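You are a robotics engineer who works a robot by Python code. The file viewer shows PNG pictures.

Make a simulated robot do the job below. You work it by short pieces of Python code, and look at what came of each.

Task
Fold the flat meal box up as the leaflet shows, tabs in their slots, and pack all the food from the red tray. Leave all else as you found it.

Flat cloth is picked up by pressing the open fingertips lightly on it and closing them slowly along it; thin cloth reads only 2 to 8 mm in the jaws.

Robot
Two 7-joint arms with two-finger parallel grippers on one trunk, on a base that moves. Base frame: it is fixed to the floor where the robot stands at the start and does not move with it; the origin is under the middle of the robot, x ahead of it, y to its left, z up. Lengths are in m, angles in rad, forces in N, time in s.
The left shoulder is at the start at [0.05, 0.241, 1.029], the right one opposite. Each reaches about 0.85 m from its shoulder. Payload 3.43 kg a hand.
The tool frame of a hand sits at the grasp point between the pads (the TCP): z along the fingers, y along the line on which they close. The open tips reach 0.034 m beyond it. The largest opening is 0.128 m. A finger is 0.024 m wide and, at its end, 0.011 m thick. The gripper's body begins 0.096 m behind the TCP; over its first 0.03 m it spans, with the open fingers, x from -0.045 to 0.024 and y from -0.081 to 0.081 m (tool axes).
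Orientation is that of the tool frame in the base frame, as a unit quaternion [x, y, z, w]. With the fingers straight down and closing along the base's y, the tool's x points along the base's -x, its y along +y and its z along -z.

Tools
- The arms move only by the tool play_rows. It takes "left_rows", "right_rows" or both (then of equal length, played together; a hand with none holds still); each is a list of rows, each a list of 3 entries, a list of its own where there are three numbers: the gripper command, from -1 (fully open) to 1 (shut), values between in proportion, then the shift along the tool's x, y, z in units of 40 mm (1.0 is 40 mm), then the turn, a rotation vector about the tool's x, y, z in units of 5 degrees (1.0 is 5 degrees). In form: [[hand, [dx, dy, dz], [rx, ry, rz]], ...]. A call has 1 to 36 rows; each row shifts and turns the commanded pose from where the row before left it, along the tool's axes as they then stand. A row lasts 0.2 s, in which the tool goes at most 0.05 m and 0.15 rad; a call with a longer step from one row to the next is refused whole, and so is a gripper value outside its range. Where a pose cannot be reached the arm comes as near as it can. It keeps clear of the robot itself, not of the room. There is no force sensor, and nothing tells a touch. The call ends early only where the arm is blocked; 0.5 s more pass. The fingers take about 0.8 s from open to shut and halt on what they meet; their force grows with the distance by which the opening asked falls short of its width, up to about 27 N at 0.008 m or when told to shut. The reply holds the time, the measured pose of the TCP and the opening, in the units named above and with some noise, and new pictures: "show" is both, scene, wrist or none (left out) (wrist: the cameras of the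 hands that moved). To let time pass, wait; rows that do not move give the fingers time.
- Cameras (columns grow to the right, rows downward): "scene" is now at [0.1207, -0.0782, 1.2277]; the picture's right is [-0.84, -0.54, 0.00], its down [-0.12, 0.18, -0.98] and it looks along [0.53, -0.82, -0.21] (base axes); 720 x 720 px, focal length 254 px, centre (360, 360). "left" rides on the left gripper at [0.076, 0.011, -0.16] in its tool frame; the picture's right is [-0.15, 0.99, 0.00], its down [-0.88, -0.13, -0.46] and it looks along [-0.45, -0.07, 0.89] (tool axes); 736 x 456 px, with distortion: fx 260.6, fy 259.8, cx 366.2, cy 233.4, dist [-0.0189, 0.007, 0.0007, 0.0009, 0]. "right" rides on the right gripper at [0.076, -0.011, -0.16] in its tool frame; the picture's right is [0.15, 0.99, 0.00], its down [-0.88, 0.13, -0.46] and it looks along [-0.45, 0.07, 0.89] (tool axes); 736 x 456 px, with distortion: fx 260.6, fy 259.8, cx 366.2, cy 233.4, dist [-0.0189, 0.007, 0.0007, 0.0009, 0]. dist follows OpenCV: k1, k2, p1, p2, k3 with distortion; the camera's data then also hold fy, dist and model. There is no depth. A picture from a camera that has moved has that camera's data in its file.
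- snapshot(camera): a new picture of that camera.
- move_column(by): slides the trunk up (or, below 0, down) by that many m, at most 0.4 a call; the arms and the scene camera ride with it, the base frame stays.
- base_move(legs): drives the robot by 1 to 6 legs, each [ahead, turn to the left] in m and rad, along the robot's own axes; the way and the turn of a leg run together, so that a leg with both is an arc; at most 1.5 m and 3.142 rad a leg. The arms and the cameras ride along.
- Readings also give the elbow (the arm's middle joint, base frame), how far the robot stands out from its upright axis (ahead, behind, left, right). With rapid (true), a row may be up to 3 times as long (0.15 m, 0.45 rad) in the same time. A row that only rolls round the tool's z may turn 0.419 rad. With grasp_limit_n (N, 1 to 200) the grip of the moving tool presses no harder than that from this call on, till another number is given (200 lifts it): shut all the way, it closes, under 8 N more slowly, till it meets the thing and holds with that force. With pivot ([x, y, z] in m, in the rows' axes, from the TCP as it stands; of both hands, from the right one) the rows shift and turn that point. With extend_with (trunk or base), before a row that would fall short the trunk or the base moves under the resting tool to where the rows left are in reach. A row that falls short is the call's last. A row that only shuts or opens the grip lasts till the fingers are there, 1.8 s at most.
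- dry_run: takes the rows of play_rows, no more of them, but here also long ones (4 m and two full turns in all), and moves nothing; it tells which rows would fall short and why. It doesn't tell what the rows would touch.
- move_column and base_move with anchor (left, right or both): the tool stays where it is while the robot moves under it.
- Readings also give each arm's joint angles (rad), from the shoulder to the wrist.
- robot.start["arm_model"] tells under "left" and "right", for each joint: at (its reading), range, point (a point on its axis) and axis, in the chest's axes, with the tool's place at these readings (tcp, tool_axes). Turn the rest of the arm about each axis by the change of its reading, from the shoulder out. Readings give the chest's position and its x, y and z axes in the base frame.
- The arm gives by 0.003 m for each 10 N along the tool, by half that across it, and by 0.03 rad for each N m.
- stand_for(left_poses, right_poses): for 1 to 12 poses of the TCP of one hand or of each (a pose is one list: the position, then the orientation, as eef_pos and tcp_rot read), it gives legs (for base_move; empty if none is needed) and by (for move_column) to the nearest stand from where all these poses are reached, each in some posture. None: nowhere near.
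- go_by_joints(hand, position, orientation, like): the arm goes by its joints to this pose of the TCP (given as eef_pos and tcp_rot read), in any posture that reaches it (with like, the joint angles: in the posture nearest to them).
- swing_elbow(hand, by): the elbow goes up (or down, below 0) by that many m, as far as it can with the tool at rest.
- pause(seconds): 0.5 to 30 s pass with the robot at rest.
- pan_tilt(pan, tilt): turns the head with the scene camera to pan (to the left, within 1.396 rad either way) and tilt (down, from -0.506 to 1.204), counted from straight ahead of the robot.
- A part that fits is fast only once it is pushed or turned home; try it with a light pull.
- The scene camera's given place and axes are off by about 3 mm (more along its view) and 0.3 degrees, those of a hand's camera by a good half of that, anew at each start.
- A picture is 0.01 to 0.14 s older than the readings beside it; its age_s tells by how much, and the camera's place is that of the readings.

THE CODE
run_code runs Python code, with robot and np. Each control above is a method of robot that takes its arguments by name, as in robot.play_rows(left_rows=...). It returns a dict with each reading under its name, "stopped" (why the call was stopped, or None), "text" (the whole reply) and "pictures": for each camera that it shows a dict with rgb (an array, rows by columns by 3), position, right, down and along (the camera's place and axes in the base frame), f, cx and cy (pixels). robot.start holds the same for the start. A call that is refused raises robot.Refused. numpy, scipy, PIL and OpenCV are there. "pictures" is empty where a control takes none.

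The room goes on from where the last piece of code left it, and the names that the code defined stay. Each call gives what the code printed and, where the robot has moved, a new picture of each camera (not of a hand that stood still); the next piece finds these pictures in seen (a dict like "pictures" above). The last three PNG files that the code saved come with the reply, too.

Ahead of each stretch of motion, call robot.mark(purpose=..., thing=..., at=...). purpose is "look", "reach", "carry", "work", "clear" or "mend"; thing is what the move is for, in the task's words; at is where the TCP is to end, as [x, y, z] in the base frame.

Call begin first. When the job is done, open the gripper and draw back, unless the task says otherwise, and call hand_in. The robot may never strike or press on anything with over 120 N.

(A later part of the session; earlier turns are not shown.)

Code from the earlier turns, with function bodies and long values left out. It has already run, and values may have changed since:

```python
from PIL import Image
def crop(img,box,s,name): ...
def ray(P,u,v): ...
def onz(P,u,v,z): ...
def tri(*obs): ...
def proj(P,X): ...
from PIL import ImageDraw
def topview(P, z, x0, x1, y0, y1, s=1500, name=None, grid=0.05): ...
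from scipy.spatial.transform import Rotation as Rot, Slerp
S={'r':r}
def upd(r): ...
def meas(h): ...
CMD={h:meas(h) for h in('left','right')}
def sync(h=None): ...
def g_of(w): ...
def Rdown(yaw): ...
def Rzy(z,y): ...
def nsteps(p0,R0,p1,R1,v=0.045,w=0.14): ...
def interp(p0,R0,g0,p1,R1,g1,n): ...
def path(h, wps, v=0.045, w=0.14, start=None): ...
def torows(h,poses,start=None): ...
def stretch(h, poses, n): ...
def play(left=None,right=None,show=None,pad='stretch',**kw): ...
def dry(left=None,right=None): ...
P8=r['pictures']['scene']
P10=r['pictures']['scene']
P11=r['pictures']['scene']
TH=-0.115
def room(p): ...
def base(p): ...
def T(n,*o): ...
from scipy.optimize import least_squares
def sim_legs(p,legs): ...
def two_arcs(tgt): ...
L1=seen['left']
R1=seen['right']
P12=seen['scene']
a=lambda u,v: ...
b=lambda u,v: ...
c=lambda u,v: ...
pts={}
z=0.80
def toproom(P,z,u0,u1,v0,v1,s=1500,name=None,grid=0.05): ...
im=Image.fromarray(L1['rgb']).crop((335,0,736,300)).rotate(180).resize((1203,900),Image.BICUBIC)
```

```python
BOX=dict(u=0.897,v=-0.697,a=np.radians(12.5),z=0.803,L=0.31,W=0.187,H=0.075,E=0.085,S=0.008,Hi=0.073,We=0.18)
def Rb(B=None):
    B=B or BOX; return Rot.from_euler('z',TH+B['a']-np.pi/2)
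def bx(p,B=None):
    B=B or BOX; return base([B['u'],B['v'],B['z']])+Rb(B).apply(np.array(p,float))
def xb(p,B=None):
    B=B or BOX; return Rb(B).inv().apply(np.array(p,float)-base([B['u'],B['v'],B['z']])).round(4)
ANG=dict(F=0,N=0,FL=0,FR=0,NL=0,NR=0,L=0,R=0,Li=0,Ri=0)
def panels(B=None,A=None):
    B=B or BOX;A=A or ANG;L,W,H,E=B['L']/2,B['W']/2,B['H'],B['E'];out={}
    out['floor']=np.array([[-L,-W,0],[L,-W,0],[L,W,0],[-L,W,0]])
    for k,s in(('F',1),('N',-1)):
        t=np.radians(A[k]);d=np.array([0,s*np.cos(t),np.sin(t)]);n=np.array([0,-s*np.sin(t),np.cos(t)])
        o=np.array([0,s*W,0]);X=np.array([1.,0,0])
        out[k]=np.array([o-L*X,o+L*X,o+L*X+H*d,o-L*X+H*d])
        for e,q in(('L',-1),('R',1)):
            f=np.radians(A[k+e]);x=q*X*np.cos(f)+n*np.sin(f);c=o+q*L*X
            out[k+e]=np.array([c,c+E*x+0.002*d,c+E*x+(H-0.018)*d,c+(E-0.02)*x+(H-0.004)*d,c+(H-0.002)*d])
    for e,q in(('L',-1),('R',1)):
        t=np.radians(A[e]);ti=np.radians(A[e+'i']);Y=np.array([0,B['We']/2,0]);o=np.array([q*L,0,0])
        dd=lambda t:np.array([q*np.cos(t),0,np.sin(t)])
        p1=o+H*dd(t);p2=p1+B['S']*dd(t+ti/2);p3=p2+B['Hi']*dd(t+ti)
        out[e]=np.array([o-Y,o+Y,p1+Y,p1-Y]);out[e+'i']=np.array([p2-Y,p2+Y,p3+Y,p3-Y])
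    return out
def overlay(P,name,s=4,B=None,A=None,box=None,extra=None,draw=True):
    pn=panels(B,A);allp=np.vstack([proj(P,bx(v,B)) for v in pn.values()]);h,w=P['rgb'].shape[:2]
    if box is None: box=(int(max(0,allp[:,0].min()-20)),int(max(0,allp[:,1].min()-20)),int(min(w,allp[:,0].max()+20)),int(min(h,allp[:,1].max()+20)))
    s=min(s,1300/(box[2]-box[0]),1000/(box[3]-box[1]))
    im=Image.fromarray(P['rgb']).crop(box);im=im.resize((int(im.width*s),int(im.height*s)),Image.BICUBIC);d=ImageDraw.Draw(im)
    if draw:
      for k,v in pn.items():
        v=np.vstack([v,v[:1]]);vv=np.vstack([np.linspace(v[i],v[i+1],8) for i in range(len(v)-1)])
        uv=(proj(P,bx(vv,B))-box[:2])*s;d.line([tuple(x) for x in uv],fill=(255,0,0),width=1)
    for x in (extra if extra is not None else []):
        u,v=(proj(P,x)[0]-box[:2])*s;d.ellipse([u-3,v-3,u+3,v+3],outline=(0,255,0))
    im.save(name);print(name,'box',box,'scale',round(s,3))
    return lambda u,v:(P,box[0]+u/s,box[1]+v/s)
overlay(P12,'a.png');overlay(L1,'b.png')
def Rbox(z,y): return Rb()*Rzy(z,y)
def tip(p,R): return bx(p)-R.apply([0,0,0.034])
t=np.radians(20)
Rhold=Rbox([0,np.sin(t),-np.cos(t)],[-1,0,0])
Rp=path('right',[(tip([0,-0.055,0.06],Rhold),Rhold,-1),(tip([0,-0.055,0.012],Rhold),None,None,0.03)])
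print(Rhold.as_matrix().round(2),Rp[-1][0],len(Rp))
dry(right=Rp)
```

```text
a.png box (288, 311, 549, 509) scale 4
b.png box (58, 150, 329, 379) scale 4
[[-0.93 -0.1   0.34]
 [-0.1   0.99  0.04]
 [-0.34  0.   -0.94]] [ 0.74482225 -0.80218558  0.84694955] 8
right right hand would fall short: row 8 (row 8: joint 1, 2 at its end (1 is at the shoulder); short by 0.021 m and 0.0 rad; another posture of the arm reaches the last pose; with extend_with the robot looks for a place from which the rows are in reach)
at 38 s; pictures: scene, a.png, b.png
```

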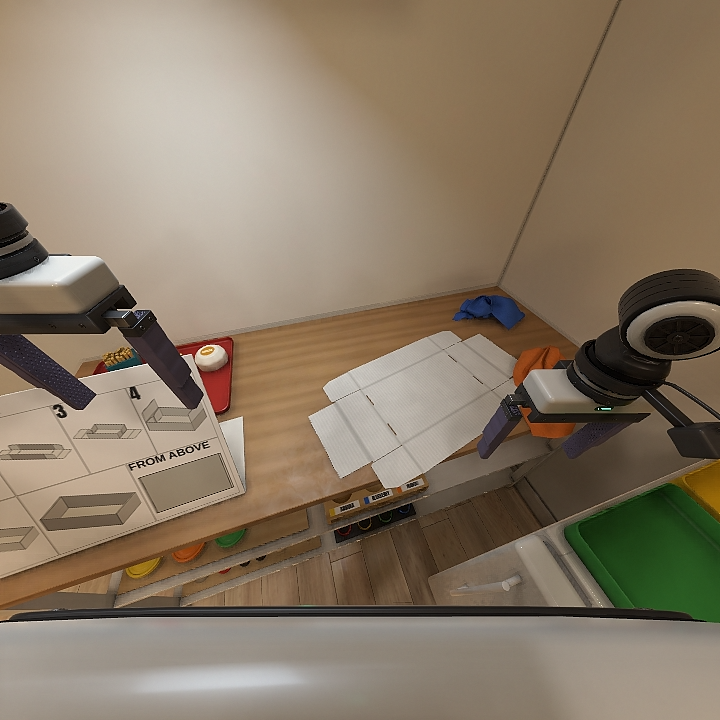

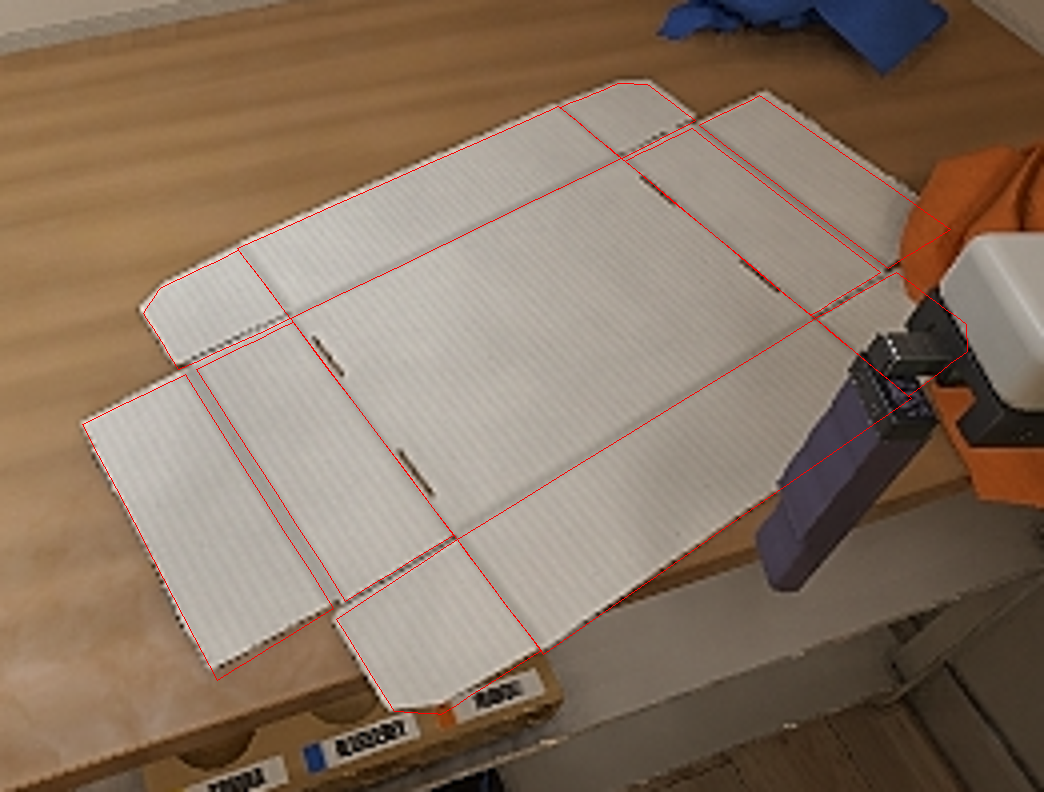

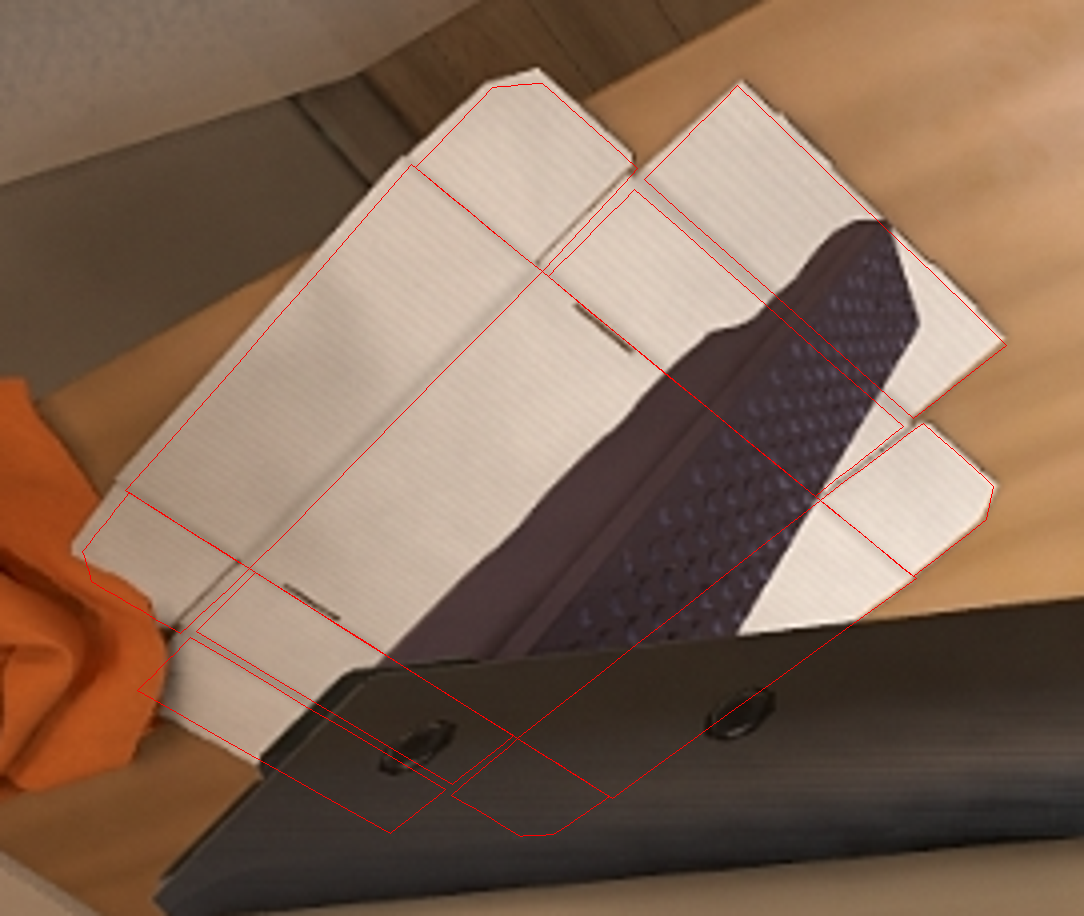

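```python
AM=robot.start['arm_model']
def fk_chest(h,q):
    m=AM[h];R=np.eye(3);t=np.zeros(3);pts=[];axs=[]
    for i in range(7):
        p=R@np.array(m['point'][i])+t;ax=R@np.array(m['axis'][i]);ax/=np.linalg.norm(ax);pts.append(p);axs.append(ax)
        Q=Rot.from_rotvec(ax*(q[i]-m['at'][i])).as_matrix();R=Q@R;t=Q@(t-p)+p
    return R@np.array(m['tcp'])+t,R@np.array(m['tool_axes']).T,np.array(pts),np.array(axs)
def chest():
    r=S['r'];return np.array(r['chest position']),Rot.from_matrix(np.array(r['chest axes']).T).as_matrix()
def chest_at(u,v,hr,z=1.217):
    p=base([u,v,z]);return p,Rot.from_euler('z',TH+hr).as_matrix()
def fk(h,q,C=None):
    c,Rc=C or chest();p,R,pts,ax=fk_chest(h,q);return Rc@p+c,Rc@R,pts@Rc.T+c,ax@Rc.T
def ik(h,p,R,q0,C=None,it=60,center=0.0):
    rg=np.array(AM[h]['range']);q=np.clip(np.array(q0,float),rg[:,0]+.01,rg[:,1]-.01);Rm=R.as_matrix();C=C or chest()
    mid=rg.mean(1);hw=(rg[:,1]-rg[:,0])/2
    for k in range(it):
        pp,RR,pts,ax=fk(h,q,C);e=np.r_[p-pp,0.3*Rot.from_matrix(Rm@RR.T).as_rotvec()]
        if np.linalg.norm(e)<2e-4 and (center==0 or k>it-10): break
        J=np.vstack([np.cross(ax,pp-pts).T,0.3*ax.T]);x=(q-mid)/hw
        Wt=np.diag(1/(1+30*np.abs(x)**16));Jp=Wt@J.T@np.linalg.inv(J@Wt@J.T+1e-4*np.eye(6));dq=Jp@e
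        if center and k<it-12: dq+=(np.eye(7)-Jp@J)@(-center*x**5)
        q=np.clip(q+dq*min(1,0.4/(np.abs(dq).max()+1e-9)),rg[:,0],rg[:,1])
    pp,RR,pts,ax=fk(h,q,C)
    return q,np.linalg.norm(np.r_[p-pp,0.3*Rot.from_matrix(Rm@RR.T).as_rotvec()]),pts
def margin(h,q):
    rg=np.array(AM[h]['range']);m=np.minimum(q-rg[:,0],rg[:,1]-q);return round(float(m.min()),2),int(m.argmin())+1
def sols(h,p,R,C=None,n=25,seed=0):
    rg=np.array(AM[h]['range']);rs=np.random.RandomState(seed);out=[]
    for k in range(n):
        q,e,pts=ik(h,p,R,rs.uniform(rg[:,0],rg[:,1]),C,center=0.3)
        if e<1e-3 and not any(np.abs(q-o[0]).max()<0.35 for o in out): out.append((q,pts))
    for q,pts in out: print('  ',q.round(2),margin(h,q),'elbow',room(pts[3]).round(2))
    return out
for h in('left','right'):
    print(fk(h,S['r'][h+'_joint angles'])[0],meas(h)[0])
o=sols('right',Rp[-1][0],Rp[-1][1])
print('now');o=sols('right',*CMD['right'])
```

```text
[ 0.78335141 -0.27614863  1.13382902] [ 0.7836 -0.2775  1.1344]
[ 0.54702235 -0.76519151  0.99893311] [ 0.548  -0.7671  0.9995]
   [ 1.58  0.83 -2.06  1.72 -1.82  0.77 -2.67] (0.33, 7) elbow [ 0.52 -0.86  1.21]
   [ 0.39  0.25 -0.16  1.72 -2.7   1.72  2.86] (0.15, 7) elbow [ 0.48 -0.69  0.95]
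   [ 0.49 -0.4   0.46  1.72  2.86  1.78  2.17] (0.0, 2) elbow [ 0.56 -0.52  0.97]
   [ 0.7   0.75 -0.85  1.72  0.93 -1.34  0.17] (0.66, 6) elbow [ 0.47 -0.82  1.04]
   [ 0.97  0.86 -1.24  1.72  1.08 -1.16  0.29] (0.8, 4) elbow [ 0.48 -0.85  1.1 ]
now
   [ 1.74  1.23 -1.69  2.32 -1.5   1.57 -2.06] (0.19, 4) elbow [ 0.4  -0.89  1.24]
   [ 1.73  1.23 -1.68  2.32  1.64 -1.57  1.09] (0.19, 4) elbow [ 0.4  -0.89  1.23]
   [-0.6   2.17  0.52  2.32  1.84 -1.13  1.01] (0.19, 4) elbow [ 0.41 -0.86  1.36]
at 38 s; pictures: none, as the robot has not moved
```

```python
def jpath(h,q0,q1,n=8):
    for s in np.linspace(0,1,n+1):
        p,R,pts,ax=fk(h,np.array(q0)*(1-s)+np.array(q1)*s)
        print(round(s,2),'tcp',room(p).round(2),'z',room(R[:,2]).round(2),'elbow',room(pts[3]).round(2),'wrist',room(pts[5]).round(2))
ph=tip([0,-0.055,0.13],Rhold)
q0=S['r']['right_joint angles']
for seed in([1.2,0.95,-1.4,1.8,1.2,-1.2,0.4],[1.6,1.0,-1.9,1.8,1.5,-1.0,0.4]):
    q,e,pts=ik('right',ph,Rhold,seed);print(q.round(2),e);jpath('right',q0,q)
```

```text
[ 1.31  0.93 -1.34  1.83  1.31 -1.31  0.35] 6.252594444518237e-05
0.0 tcp [ 0.63 -0.7   1.  ] z [ 0. -0. -1.] elbow [ 0.41 -0.84  1.38] wrist [ 0.63 -0.7   1.23]
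0.12 tcp [ 0.64 -0.76  1.01] z [ 0.11 -0.02 -0.99] elbow [ 0.35 -0.86  1.36] wrist [ 0.61 -0.76  1.25]
0.25 tcp [ 0.64 -0.81  1.01] z [ 0.2  -0.   -0.98] elbow [ 0.31 -0.87  1.32] wrist [ 0.59 -0.81  1.24]
0.38 tcp [ 0.65 -0.83  1.  ] z [ 0.27  0.04 -0.96] elbow [ 0.29 -0.88  1.27] wrist [ 0.59 -0.84  1.23]
0.5 tcp [ 0.67 -0.83  0.98] z [ 0.32  0.1  -0.94] elbow [ 0.3  -0.88  1.22] wrist [ 0.59 -0.85  1.2 ]
0.62 tcp [ 0.7  -0.81  0.96] z [ 0.34  0.15 -0.93] elbow [ 0.32 -0.89  1.18] wrist [ 0.62 -0.84  1.18]
0.75 tcp [ 0.74 -0.78  0.95] z [ 0.34  0.18 -0.92] elbow [ 0.37 -0.89  1.15] wrist [ 0.66 -0.82  1.17]
0.88 tcp [ 0.79 -0.74  0.95] z [ 0.33  0.16 -0.93] elbow [ 0.43 -0.88  1.15] wrist [ 0.71 -0.78  1.17]
1.0 tcp [ 0.83 -0.71  0.96] z [ 0.33  0.07 -0.94] elbow [ 0.49 -0.87  1.17] wrist [ 0.75 -0.73  1.19]
[ 1.71  0.92 -1.85  1.83  1.48 -1.06  0.4 ] 0.0001299109874316528
0.0 tcp [ 0.63 -0.7   1.  ] z [ 0. -0. -1.] elbow [ 0.41 -0.84  1.38] wrist [ 0.63 -0.7   1.23]
0.12 tcp [ 0.64 -0.76  1.01] z [ 0.12  0.   -0.99] elbow [ 0.35 -0.86  1.36] wrist [ 0.61 -0.76  1.25]
0.25 tcp [ 0.64 -0.8   1.01] z [ 0.23  0.05 -0.97] elbow [ 0.3  -0.87  1.32] wrist [ 0.59 -0.81  1.24]
0.38 tcp [ 0.65 -0.82  0.99] z [ 0.31  0.12 -0.94] elbow [ 0.28 -0.87  1.27] wrist [ 0.58 -0.84  1.21]
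0.5 tcp [ 0.68 -0.8   0.97] z [ 0.37  0.21 -0.91] elbow [ 0.3  -0.88  1.22] wrist [ 0.59 -0.85  1.18]
0.62 tcp [ 0.72 -0.77  0.95] z [ 0.38  0.27 -0.88] elbow [ 0.33 -0.89  1.18] wrist [ 0.63 -0.84  1.16]
0.75 tcp [ 0.76 -0.73  0.95] z [ 0.36  0.29 -0.88] elbow [ 0.39 -0.89  1.18] wrist [ 0.67 -0.8   1.16]
0.88 tcp [ 0.8  -0.71  0.95] z [ 0.34  0.23 -0.91] elbow [ 0.44 -0.89  1.19] wrist [ 0.72 -0.76  1.17]
1.0 tcp [ 0.83 -0.71  0.96] z [ 0.33  0.07 -0.94] elbow [ 0.49 -0.87  1.24] wrist [ 0.75 -0.73  1.19]
at 38 s; pictures: none, as the robot has not moved
```

```python
crop(P10,(380,280,520,440),6,'a.png');crop(P11,(170,350,310,480),6,'b.png')
for P,uv in((P10,(427,313)),(P10,(452,316)),(P10,(455,295))):
    o,d=ray(P,*uv);o=room(o);d=room(d)
    print([ (o+d*(vv-o[1])/d[1]).round(2).tolist() for vv in(-0.78,-0.88,-1.05)])
```

```text
[[0.19, -0.78, 1.18], [0.2, -0.88, 1.15], [0.23, -1.05, 1.1]]
[[0.13, -0.78, 1.18], [0.13, -0.88, 1.15], [0.14, -1.05, 1.1]]
[[0.13, -0.78, 1.24], [0.13, -0.88, 1.21], [0.14, -1.05, 1.17]]
at 38 s; pictures: a.png, b.png
```

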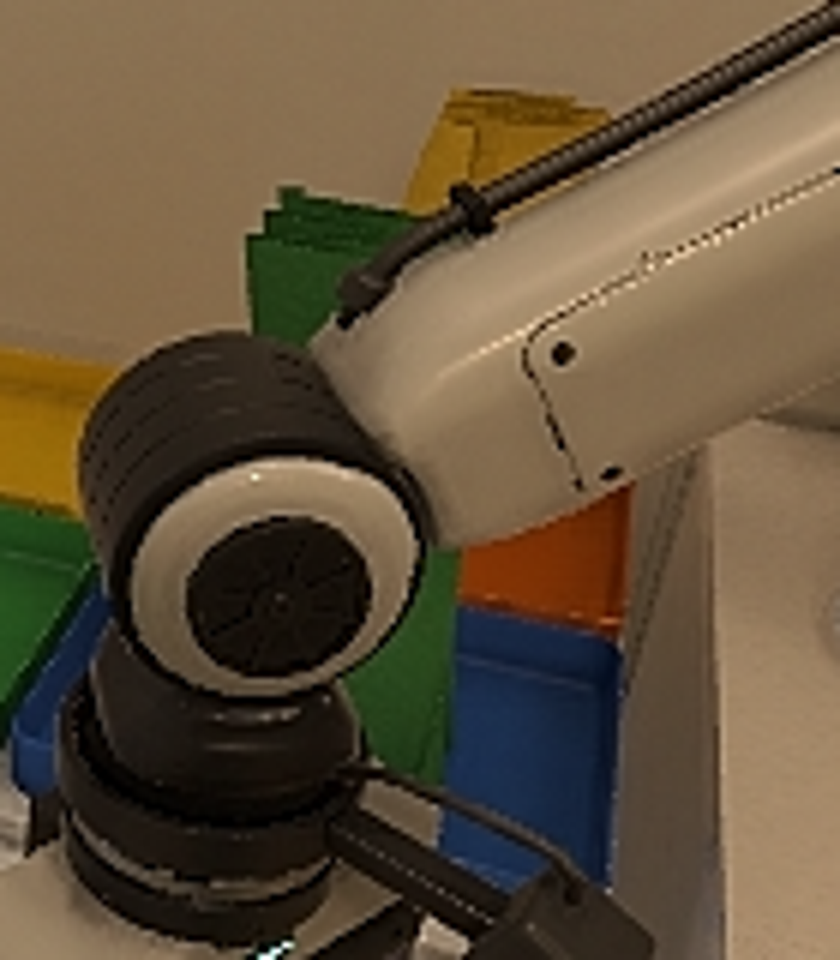

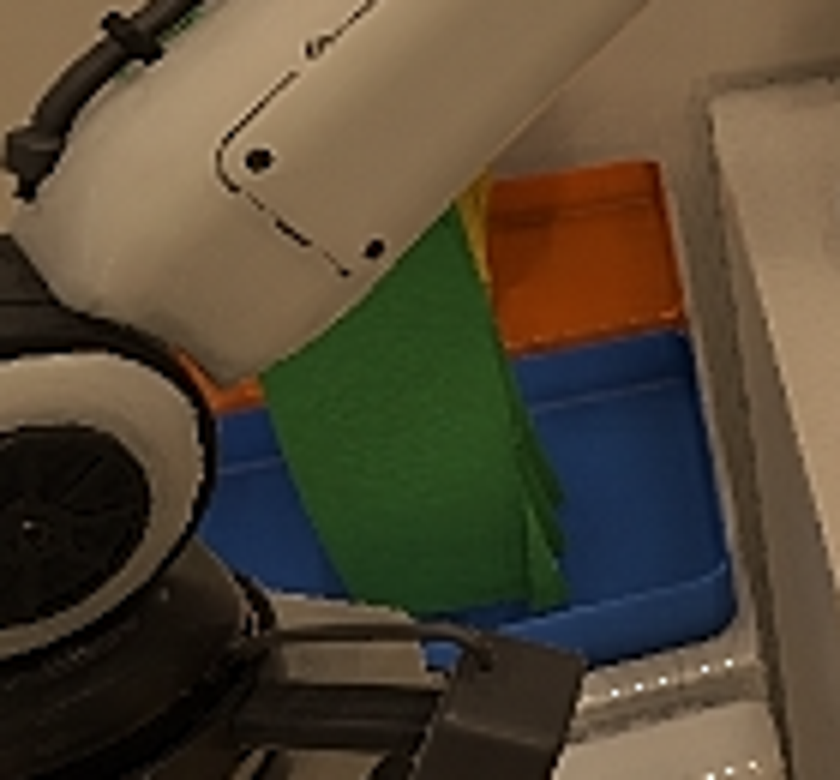

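```python
robot.mark(purpose="reach", thing="flat meal box", at=tip([0,-0.055,0],Rhold).tolist())
r=upd(robot.go_by_joints(hand='right',position=ph.tolist(),orientation=Rhold.as_quat().tolist(),like=[1.6,0.93,-1.7,1.83,1.43,-1.13,0.39]))
print(r['text']);print(ph)
CMD['right']=(ph,Rhold)
```

```text
t: 43.5
left_eef_pos: [0.7853, -0.2775, 1.1339]
left_tcp_rot: [0.217, 0.976, 0.0, 0.0]
left_width: 0.1282
left_joint angles: [1.913, 1.148, -1.398, 2.157, 1.972, -1.885, 1.087]
left_elbow: [0.7557, 0.0027, 1.2718]
right_eef_pos: [0.7452, -0.8027, 0.9651]
right_tcp_rot: [-0.049, 0.983, 0.01, 0.175]
right_width: 0.128
right_joint angles: [1.566, 0.944, -1.665, 1.84, 1.412, -1.15, 0.393]
right_elbow: [0.3862, -0.9261, 1.2113]
trunk travel left (down, up): [-0.389, 0.012]
robot x, y, heading: [0.3669, -0.3807, -0.437]
stands out: [0.577, 0.28, 0.58, 0.545]
chest position: [0.3654, -0.3841, 1.2184]
chest axes: [[0.9059, -0.4235, 0.0], [0.4235, 0.9059, 0.0], [0.0, 0.0, 1.0]]
head pan, tilt: [-0.002, 0.799]
[ 0.74482225 -0.80218558  0.96494955]
at 44 s; pictures: scene, right
```

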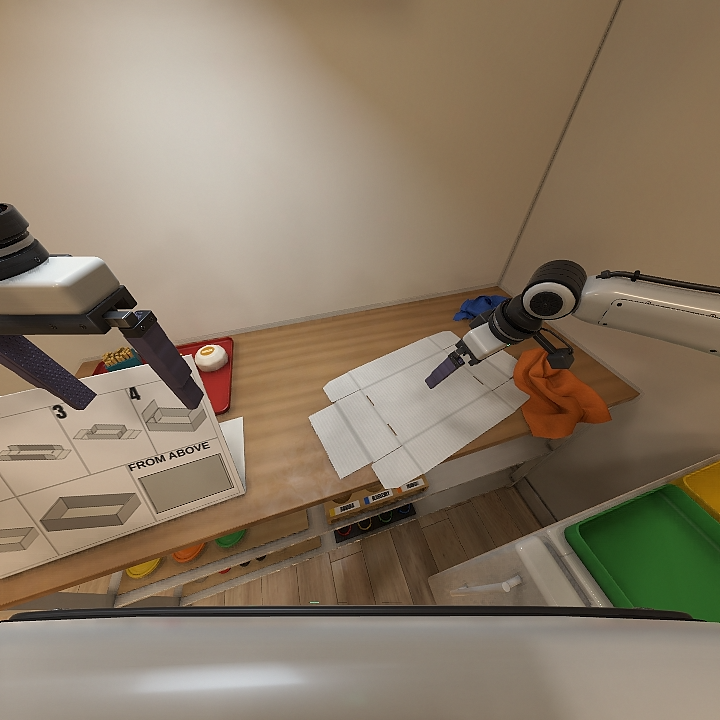

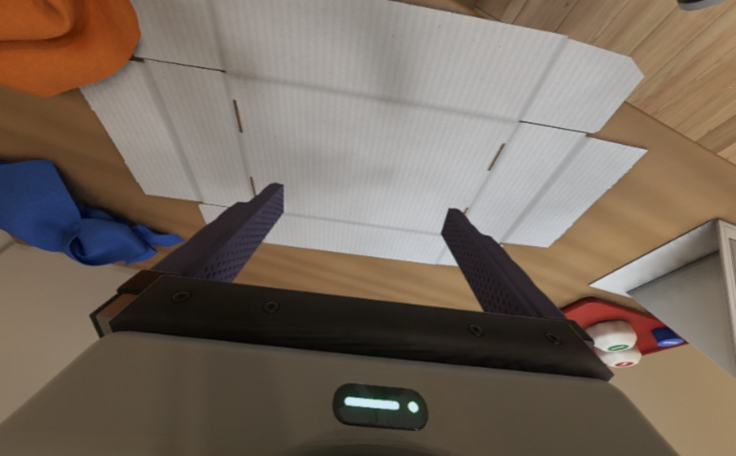

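```python
R2=seen['right'];P13=seen['scene']
overlay(R2,'a.png',box=(60,0,370,270),draw=False);overlay(R2,'b.png',box=(400,0,670,270),draw=False);overlay(R2,'c.png')
```

```text
a.png box (60, 0, 370, 270) scale 3.704
b.png box (400, 0, 670, 270) scale 3.704
c.png box (40, 0, 668, 286) scale 2.07
at 44 s; pictures: a.png, b.png, c.png
```

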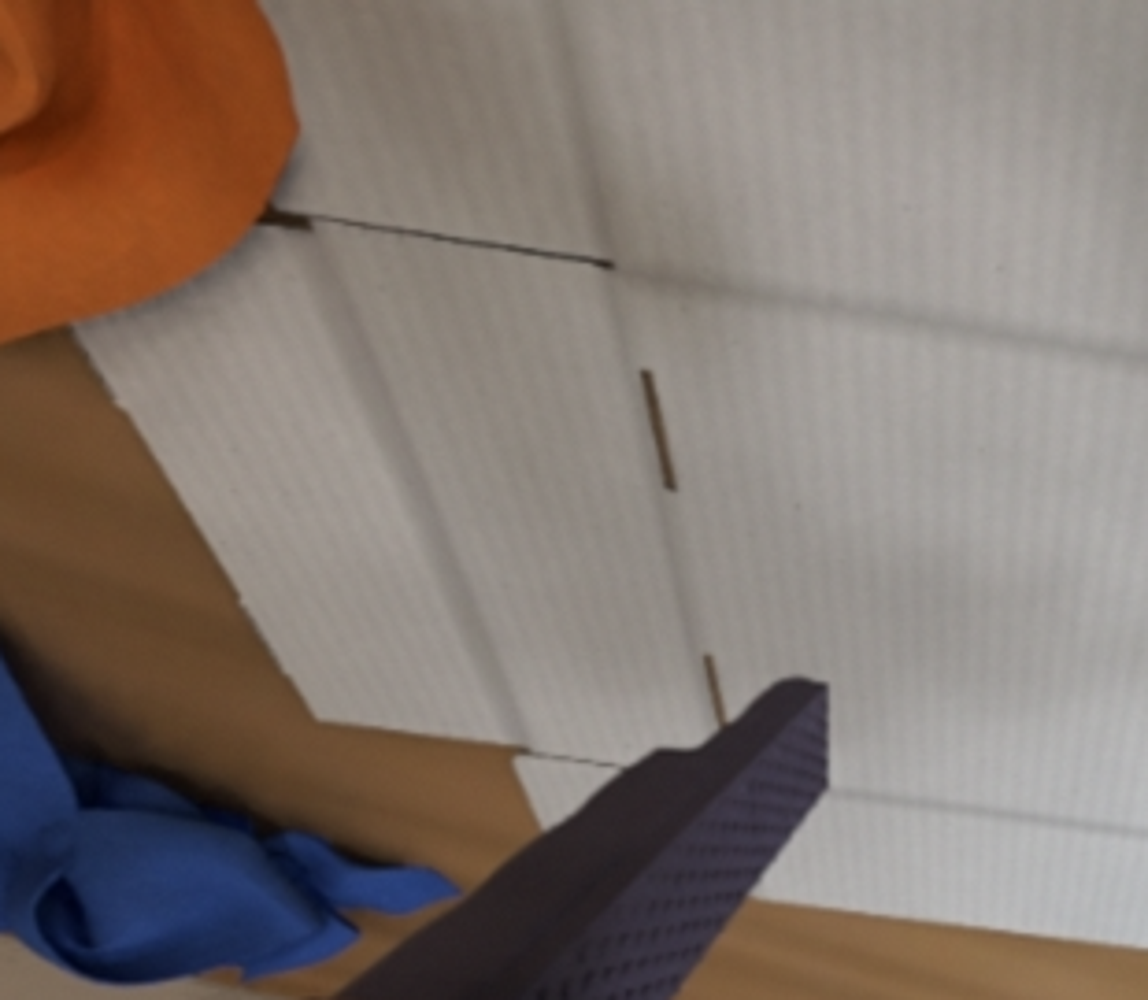

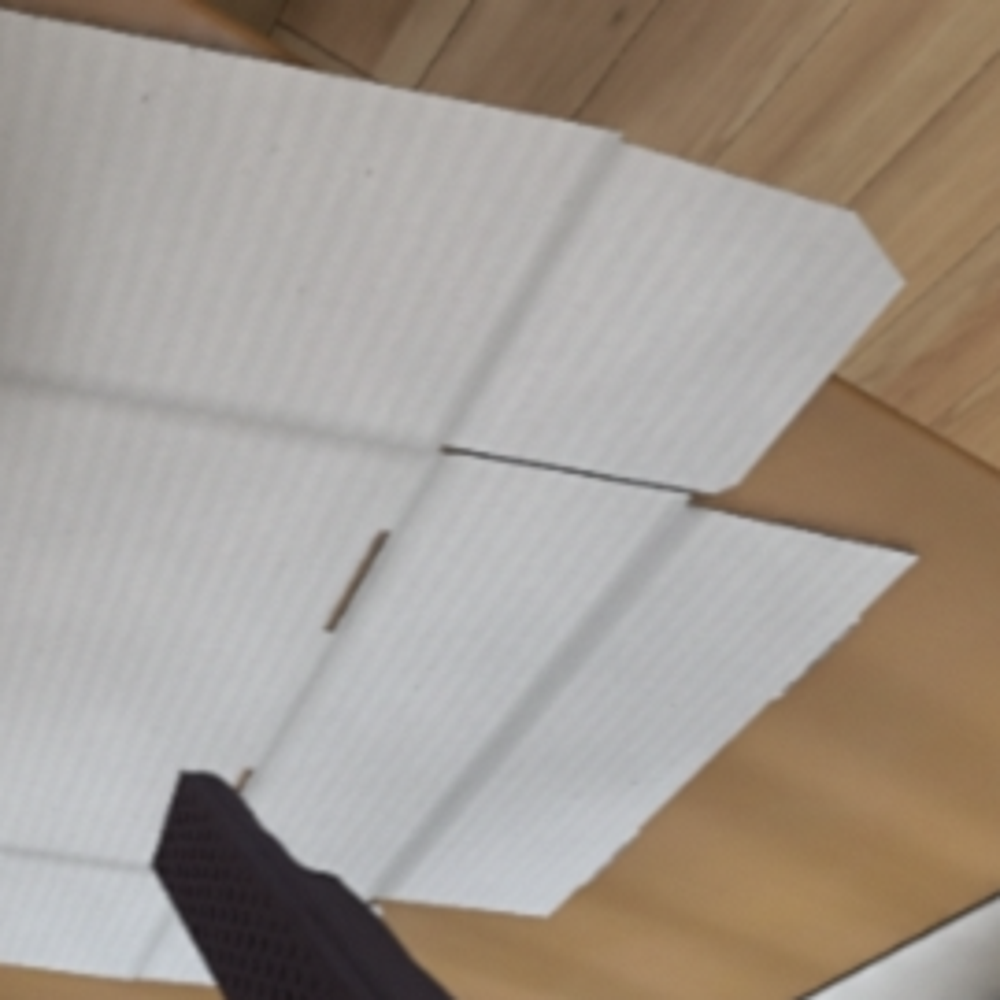

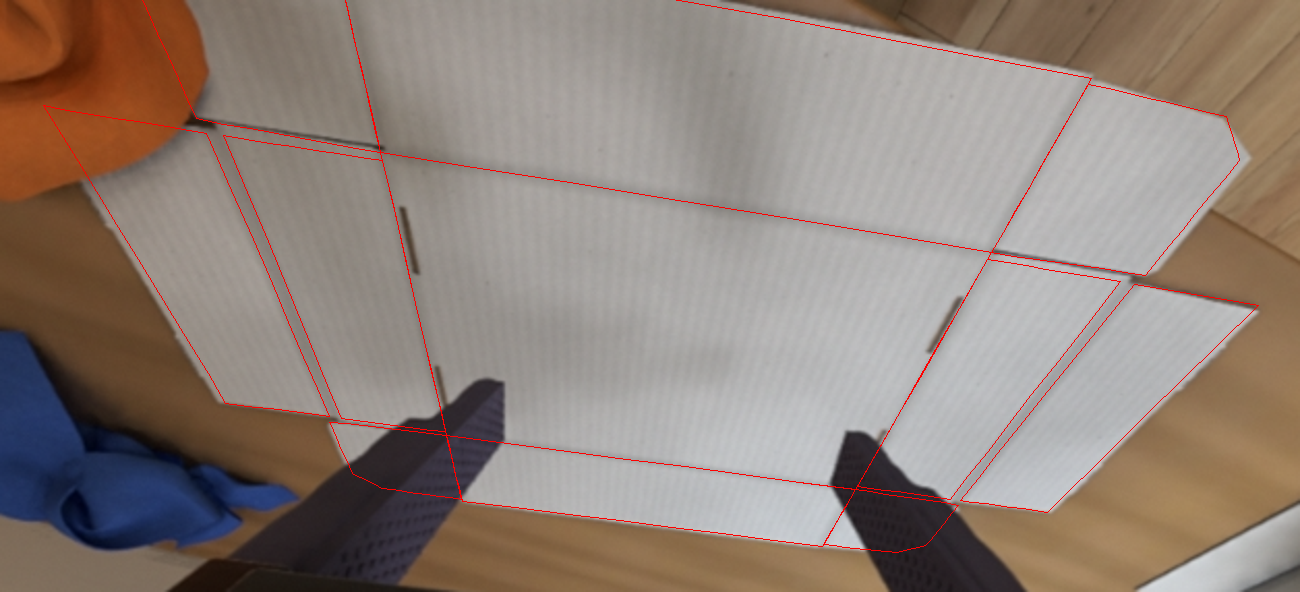

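```python
Rp=path('right',[(tip([0,-0.055,0.02],Rhold),None,None,0.04),(tip([0,-0.055,0.008],Rhold),None,None,0.012),(tip([0,-0.055,0.003],Rhold),None,None,0.003)])
dry(right=Rp)
r=play(right=Rp)
def tipz(h):
    p,R=meas(h);w=S['r'][h+'_width']/2
    return [round(float(min((p+R.apply([x,s*(w+y),0.034]))[2] for x in(-.012,.012) for y in(0,.006))),4) for s in(-1,1)]
print(tipz('right'))
```

```text
right every row is in reach
right at [ 0.745  -0.8044  0.8381] err [ 0.2 -2.2  0.2] mm [ 0.2 -0.2 -0.2] deg w 0.128 q [1.358, 0.876, -1.778, 1.714, 1.223, -0.901, 0.422]
[0.8019, 0.8022]
at 45 s; pictures: scene, right
```

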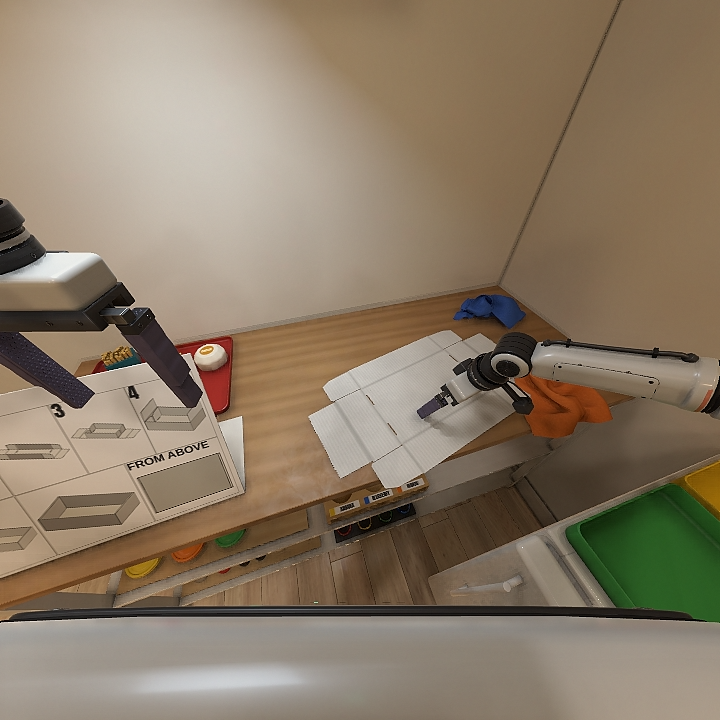

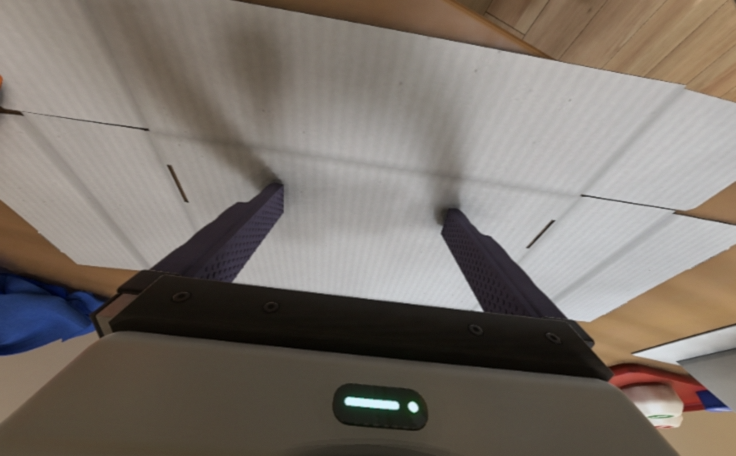

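```python
R3=seen['right']
overlay(R3,'a.png',box=(0,60,300,300),draw=False);overlay(R3,'b.png',box=(430,60,730,340),draw=False)
print({k:v for k,v in R3.items() if k!='rgb'}); print(S['r']['text'])
```

```text
a.png box (0, 60, 300, 300) scale 4
b.png box (430, 60, 730, 340) scale 3.571
{'position': array([ 0.6196, -0.8275,  0.9619]), 'right': array([-0.2351,  0.9707, -0.0489]), 'down': array([0.6537, 0.1951, 0.7312]), 'along': array([ 0.7193,  0.14  , -0.6804]), 'f': 260.6, 'cx': 366.2, 'cy': 233.4, 'fy': 259.8, 'dist': array([-0.0189,  0.007 ,  0.0007,  0.0009,  0.    ]), 'model': 'radial', 'age_s': 0.035}
t: 45.0
left_eef_pos: [0.7854, -0.2775, 1.1338]
left_tcp_rot: [0.217, 0.976, 0.0, 0.0]
left_width: 0.1282
left_joint angles: [1.918, 1.145, -1.395, 2.152, 1.977, -1.892, 1.087]
left_elbow: [0.7535, 0.0015, 1.2676]
right_eef_pos: [0.745, -0.8044, 0.8381]
right_tcp_rot: [-0.049, 0.983, 0.01, 0.175]
right_width: 0.128
right_joint angles: [1.358, 0.876, -1.778, 1.714, 1.223, -0.901, 0.422]
right_elbow: [0.4021, -0.9187, 1.1648]
right joints allow a turn about the tool's z of: [2.618, -3.491]
trunk travel left (down, up): [-0.389, 0.012]
robot x, y, heading: [0.3669, -0.3807, -0.437]
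stands out: [0.577, 0.28, 0.579, 0.534]
chest position: [0.3665, -0.384, 1.2155]
chest axes: [[0.9059, -0.4235, -0.0001], [0.4235, 0.9059, 0.0], [0.0, 0.0, 1.0]]
head pan, tilt: [-0.002, 0.799]
at 45 s; pictures: a.png, b.png
```

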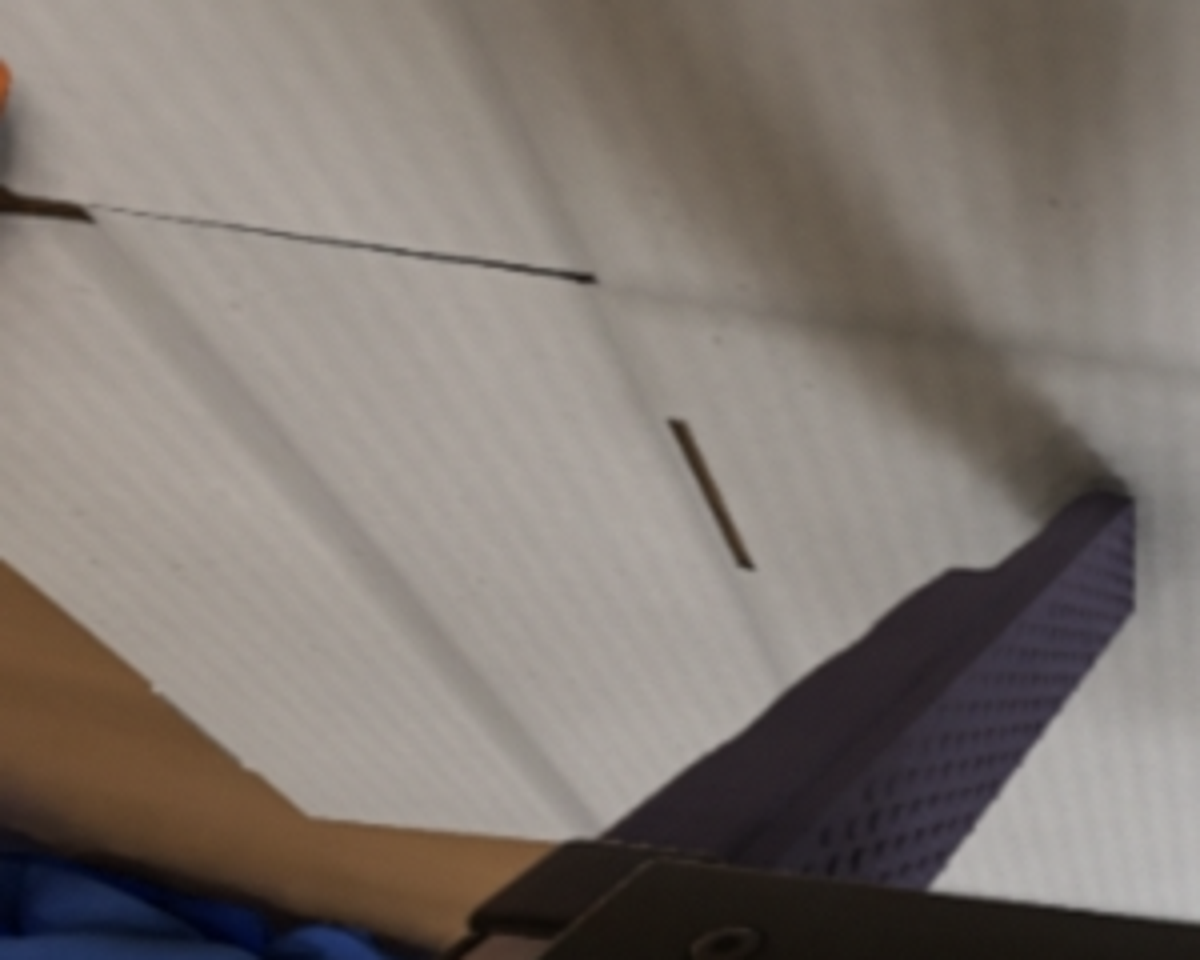

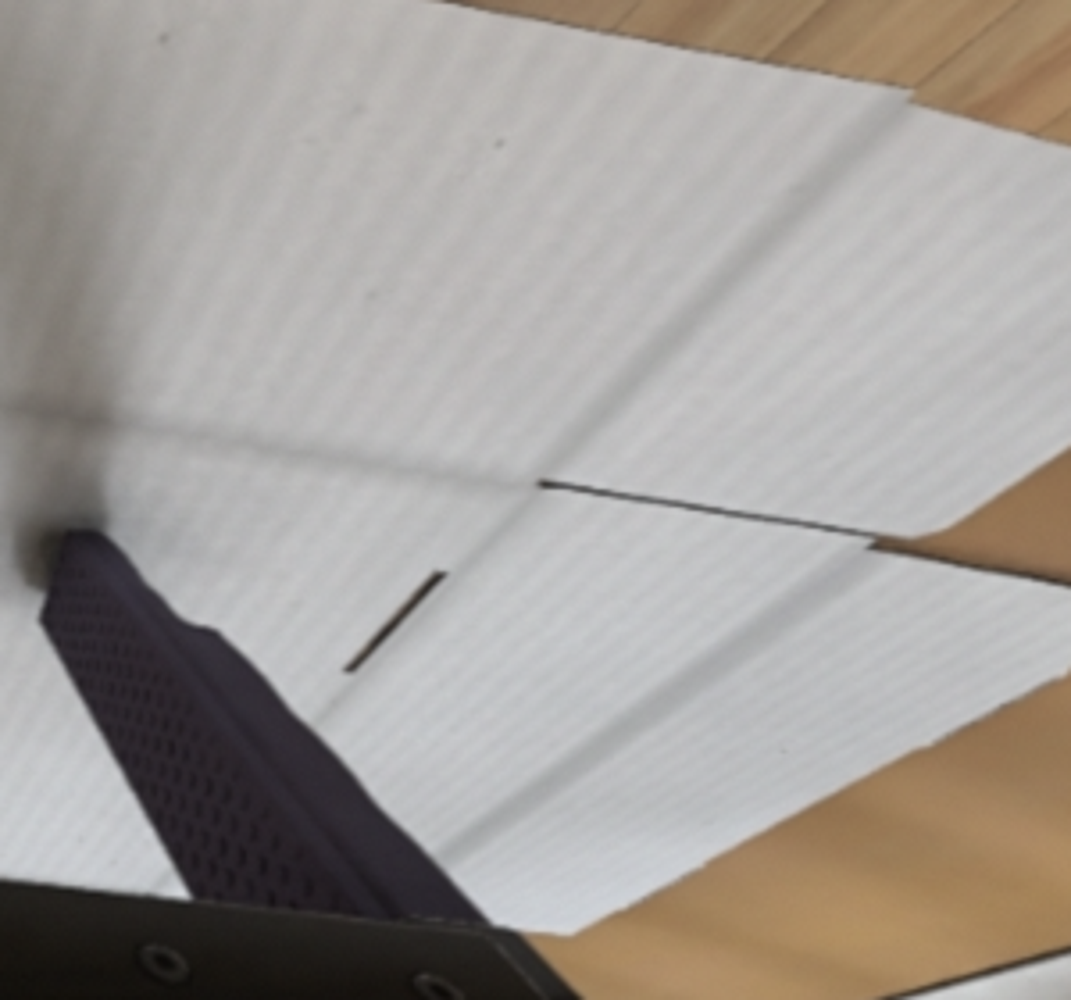

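```python
a2=lambda u,v:(R2,60+u/3.704,v/3.704);b2=lambda u,v:(R2,400+u/3.704,v/3.704)
a3=lambda u,v:(R3,u/4,60+v/4);b3=lambda u,v:(R3,430+u/3.571,60+v/3.571)
for n,o in dict(NR=(a2(613,265),a3(596,279)),sRa=(a2(646,370),a3(676,420)),sRb=(a2(672,490),a3(747,569)),inFR=(a2(316,720),a3(308,818)),stepR=(a2(313,228),a3(95,220)),
   NL=(b2(441,449),b3(538,484)),sLa=(b2(385,531),b3(440,573)),sLb=(b2(330,631),b3(348,671)),wNL=(b2(623,134),b3(913,93)),inFL=(b2(548,916),b3(572,934)),stepL=(b2(688,504),b3(870,549)),dot=(b2(369,172),b3(498,143))).items():
    x,e=tri(*o);print(n,x,xb(x),e)
print(proj(R3,meas('right')[0]+meas('right')[1].apply([0.012,-0.064,0.034])),a3(1133,497)[1:],proj(R3,meas('right')[0]+meas('right')[1].apply([-0.012,-0.064,0.034])),a3(1133,608)[1:])
print(proj(R3,meas('right')[0]+meas('right')[1].apply([0.012,0.064,0.034])),b3(66,531)[1:],proj(R3,meas('right')[0]+meas('right')[1].apply([-0.012,0.064,0.034])),b3(40,618)[1:])
```

```text
NR [ 0.7324 -0.9585  0.8006] [ 0.1542 -0.0951 -0.0024] [0.0001, 0.0001]
sRa [ 0.7583 -0.9526  0.8018] [ 0.151  -0.0687 -0.0012] [0.0002, 0.0002]
sRb [ 0.795  -0.9491  0.8016] [ 0.1513 -0.0318 -0.0014] [0.0003, 0.0003]
inFR [ 0.9317 -1.1001  0.8044] [0.3156 0.0886 0.0014] [0.0005, 0.0005]
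stepR [ 0.7429 -1.0373  0.801 ] [ 0.2337 -0.0928 -0.002 ] [0.0002, 0.0002]
NL [ 0.7017 -0.6511  0.8025] [-0.1547 -0.094  -0.0005] [0.0003, 0.0003]
sLa [ 0.7285 -0.6513  0.8026] [-0.1518 -0.0673 -0.0004] [0.0005, 0.0005]
sLb [ 0.7657 -0.646   0.801 ] [-0.1532 -0.0298 -0.002 ] [0.0005, 0.0005]
wNL [ 0.6267 -0.6583  0.802 ] [-0.1553 -0.1693 -0.001 ] [0.0003, 0.0003]
inFL [ 0.8686 -0.4738  0.8024] [-0.3139  0.0903 -0.0006] [0.0004, 0.0004]
stepL [ 0.6969 -0.5715  0.803 ] [-0.2344 -0.0905  0.    ] [0.0004, 0.0004]
dot [ 0.6478 -0.7102  0.8015] [-0.1015 -0.1537 -0.0015] [0.0002, 0.0002]
[[284.35086165 183.24671524]] (283.25, 184.25) [[284.15507804 211.99773613]] (283.25, 212.0)
[[446.88327538 206.1810966 ]] (448.4822178661439, 208.69784374124893) [[438.71866991 232.73965112]] (441.20134416129935, 233.06076729207504)
at 45 s; pictures: none, as the robot has not moved
```

```python
BOX.update(z=0.8015,L=0.309,u=0.896)
p0=CMD['right'][0]
robot.mark(purpose="work", thing="flat meal box", at=(p0+base([-0.055,0.09,-0.003])).tolist())
r=play(right=path('right',[(p0+[0,0,-0.0035],None,None,0.002)]))
print(tipz('right'))
p1=CMD['right'][0]
r=play(right=path('right',[(p1+base([-0.015,0.05,0]),None,None,0.013)]))
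print(tipz('right'))
```

```text
right at [ 0.7446 -0.8035  0.8378] err [-0.2 -1.3  3.4] mm [ 0.1 -0.2 -0.2] deg w 0.128 q [1.354, 0.873, -1.778, 1.71, 1.218, -0.899, 0.428]
[0.8017, 0.8018]
right at [ 0.737  -0.7518  0.8386] err [ 1.3 -1.   4.2] mm [ 0.1 -0.2 -0.3] deg w 0.1279 q [1.347, 0.824, -1.798, 1.831, 1.093, -0.942, 0.635]
[0.8025, 0.8026]
at 47 s; pictures: scene, right
```

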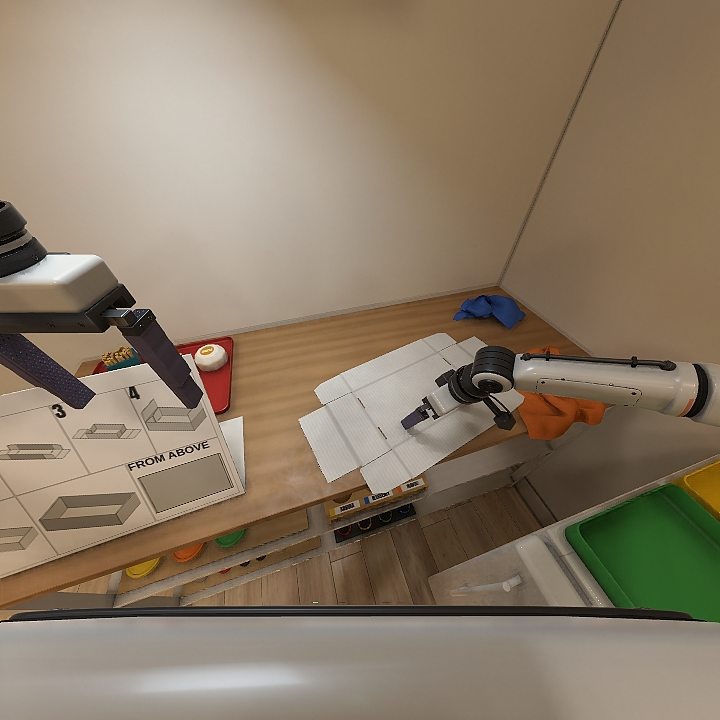

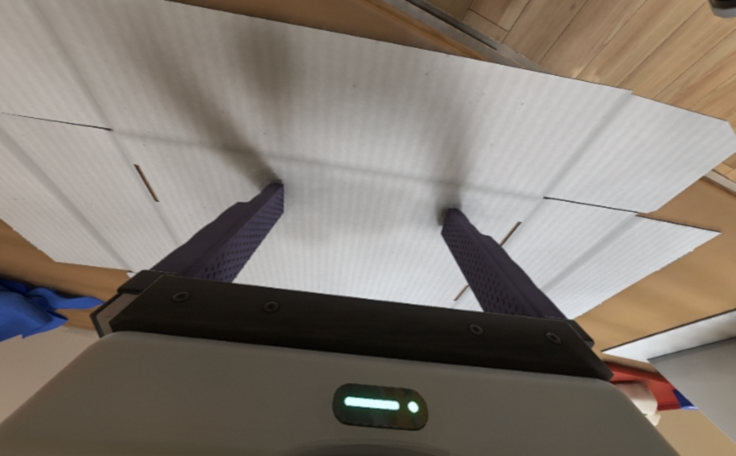

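```python
R4=seen['right'];P14=seen['scene']
print(S['r']['text'])
def defl(h):
    p,R,_,_=fk(h,S['r'][h+'_joint angles']);return ((meas(h)[0]-p)*1000).round(1)
print('now',defl('right'))
C=(np.array([0.3665,-0.384,1.2155]),Rot.from_euler('z',np.arctan2(-0.4235,0.9059)).as_matrix())
print('before press',(np.array([0.745,-0.8044,0.8381])-fk('right',[1.358, 0.876, -1.778, 1.714, 1.223, -0.901, 0.422],C)[0])*1000)
print('press (chest unknown)',(np.array([0.7446,-0.8035,0.8378])-fk('right',[1.354, 0.873, -1.778, 1.71, 1.218, -0.899, 0.428],C)[0])*1000)
def fitbox(obs,free=('u','v','a')):
    def f(x):
        B=dict(BOX);B.update(zip(free,x));return np.concatenate([proj(P,bx(m,B))[0]-[u,v] for (P,u,v),m in obs])
    s=least_squares(f,[BOX[k] for k in free]);BOX.update(zip(free,s.x));print({k:round(float(BOX[k]),4) for k in free},'deg',round(np.degrees(BOX['a']),2),'res',s.fun.round(1))
fitbox([((R4,544,197.5),[-0.1545,-0.0935,0]),((R4,112,129),[0.1545,-0.0935,0]),((R4,632,91),[-0.1545,-0.1685,0]),((R4,721,231),[-0.3145,-0.09,0])])
overlay(R4,'a.png');overlay(P14,'b.png',box=(280,290,640,510))
```

```text
t: 46.9
left_eef_pos: [0.785, -0.2773, 1.1339]
left_tcp_rot: [0.217, 0.976, 0.0, 0.0]
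left_width: 0.1282
left_joint angles: [1.916, 1.147, -1.396, 2.155, 1.976, -1.888, 1.087]
left_elbow: [0.7521, 0.0005, 1.2652]
right_eef_pos: [0.737, -0.7518, 0.8386]
right_tcp_rot: [-0.048, 0.983, 0.009, 0.175]
right_width: 0.1279
right_joint angles: [1.347, 0.824, -1.798, 1.831, 1.093, -0.942, 0.635]
right_elbow: [0.4199, -0.9121, 1.1627]
right joints allow a turn about the tool's z of: [3.491, -3.84]
trunk travel left (down, up): [-0.389, 0.012]
robot x, y, heading: [0.3669, -0.3807, -0.437]
stands out: [0.548, 0.28, 0.579, 0.522]
chest position: [0.3662, -0.3841, 1.2163]
chest axes: [[0.9059, -0.4235, 0.0004], [0.4235, 0.9059, 0.0], [-0.0004, 0.0002, 1.0]]
head pan, tilt: [-0.002, 0.799]
now [ 0.4 -0.4  0.8]
before press [ 0.02263291 -1.19606728 -1.89397208]
press (chest unknown) [-0.83486427 -0.0937167  -0.38474384]
{'u': 0.8934, 'v': -0.6726, 'a': 0.1975} deg 11.32 res [-0.6  0.3 -1.8 -0.2  0.   2.5  2.5 -0.2]
a.png box (0, 0, 736, 355) scale 1.766
b.png box (280, 290, 640, 510) scale 3.611
at 47 s; pictures: a.png, b.png
```

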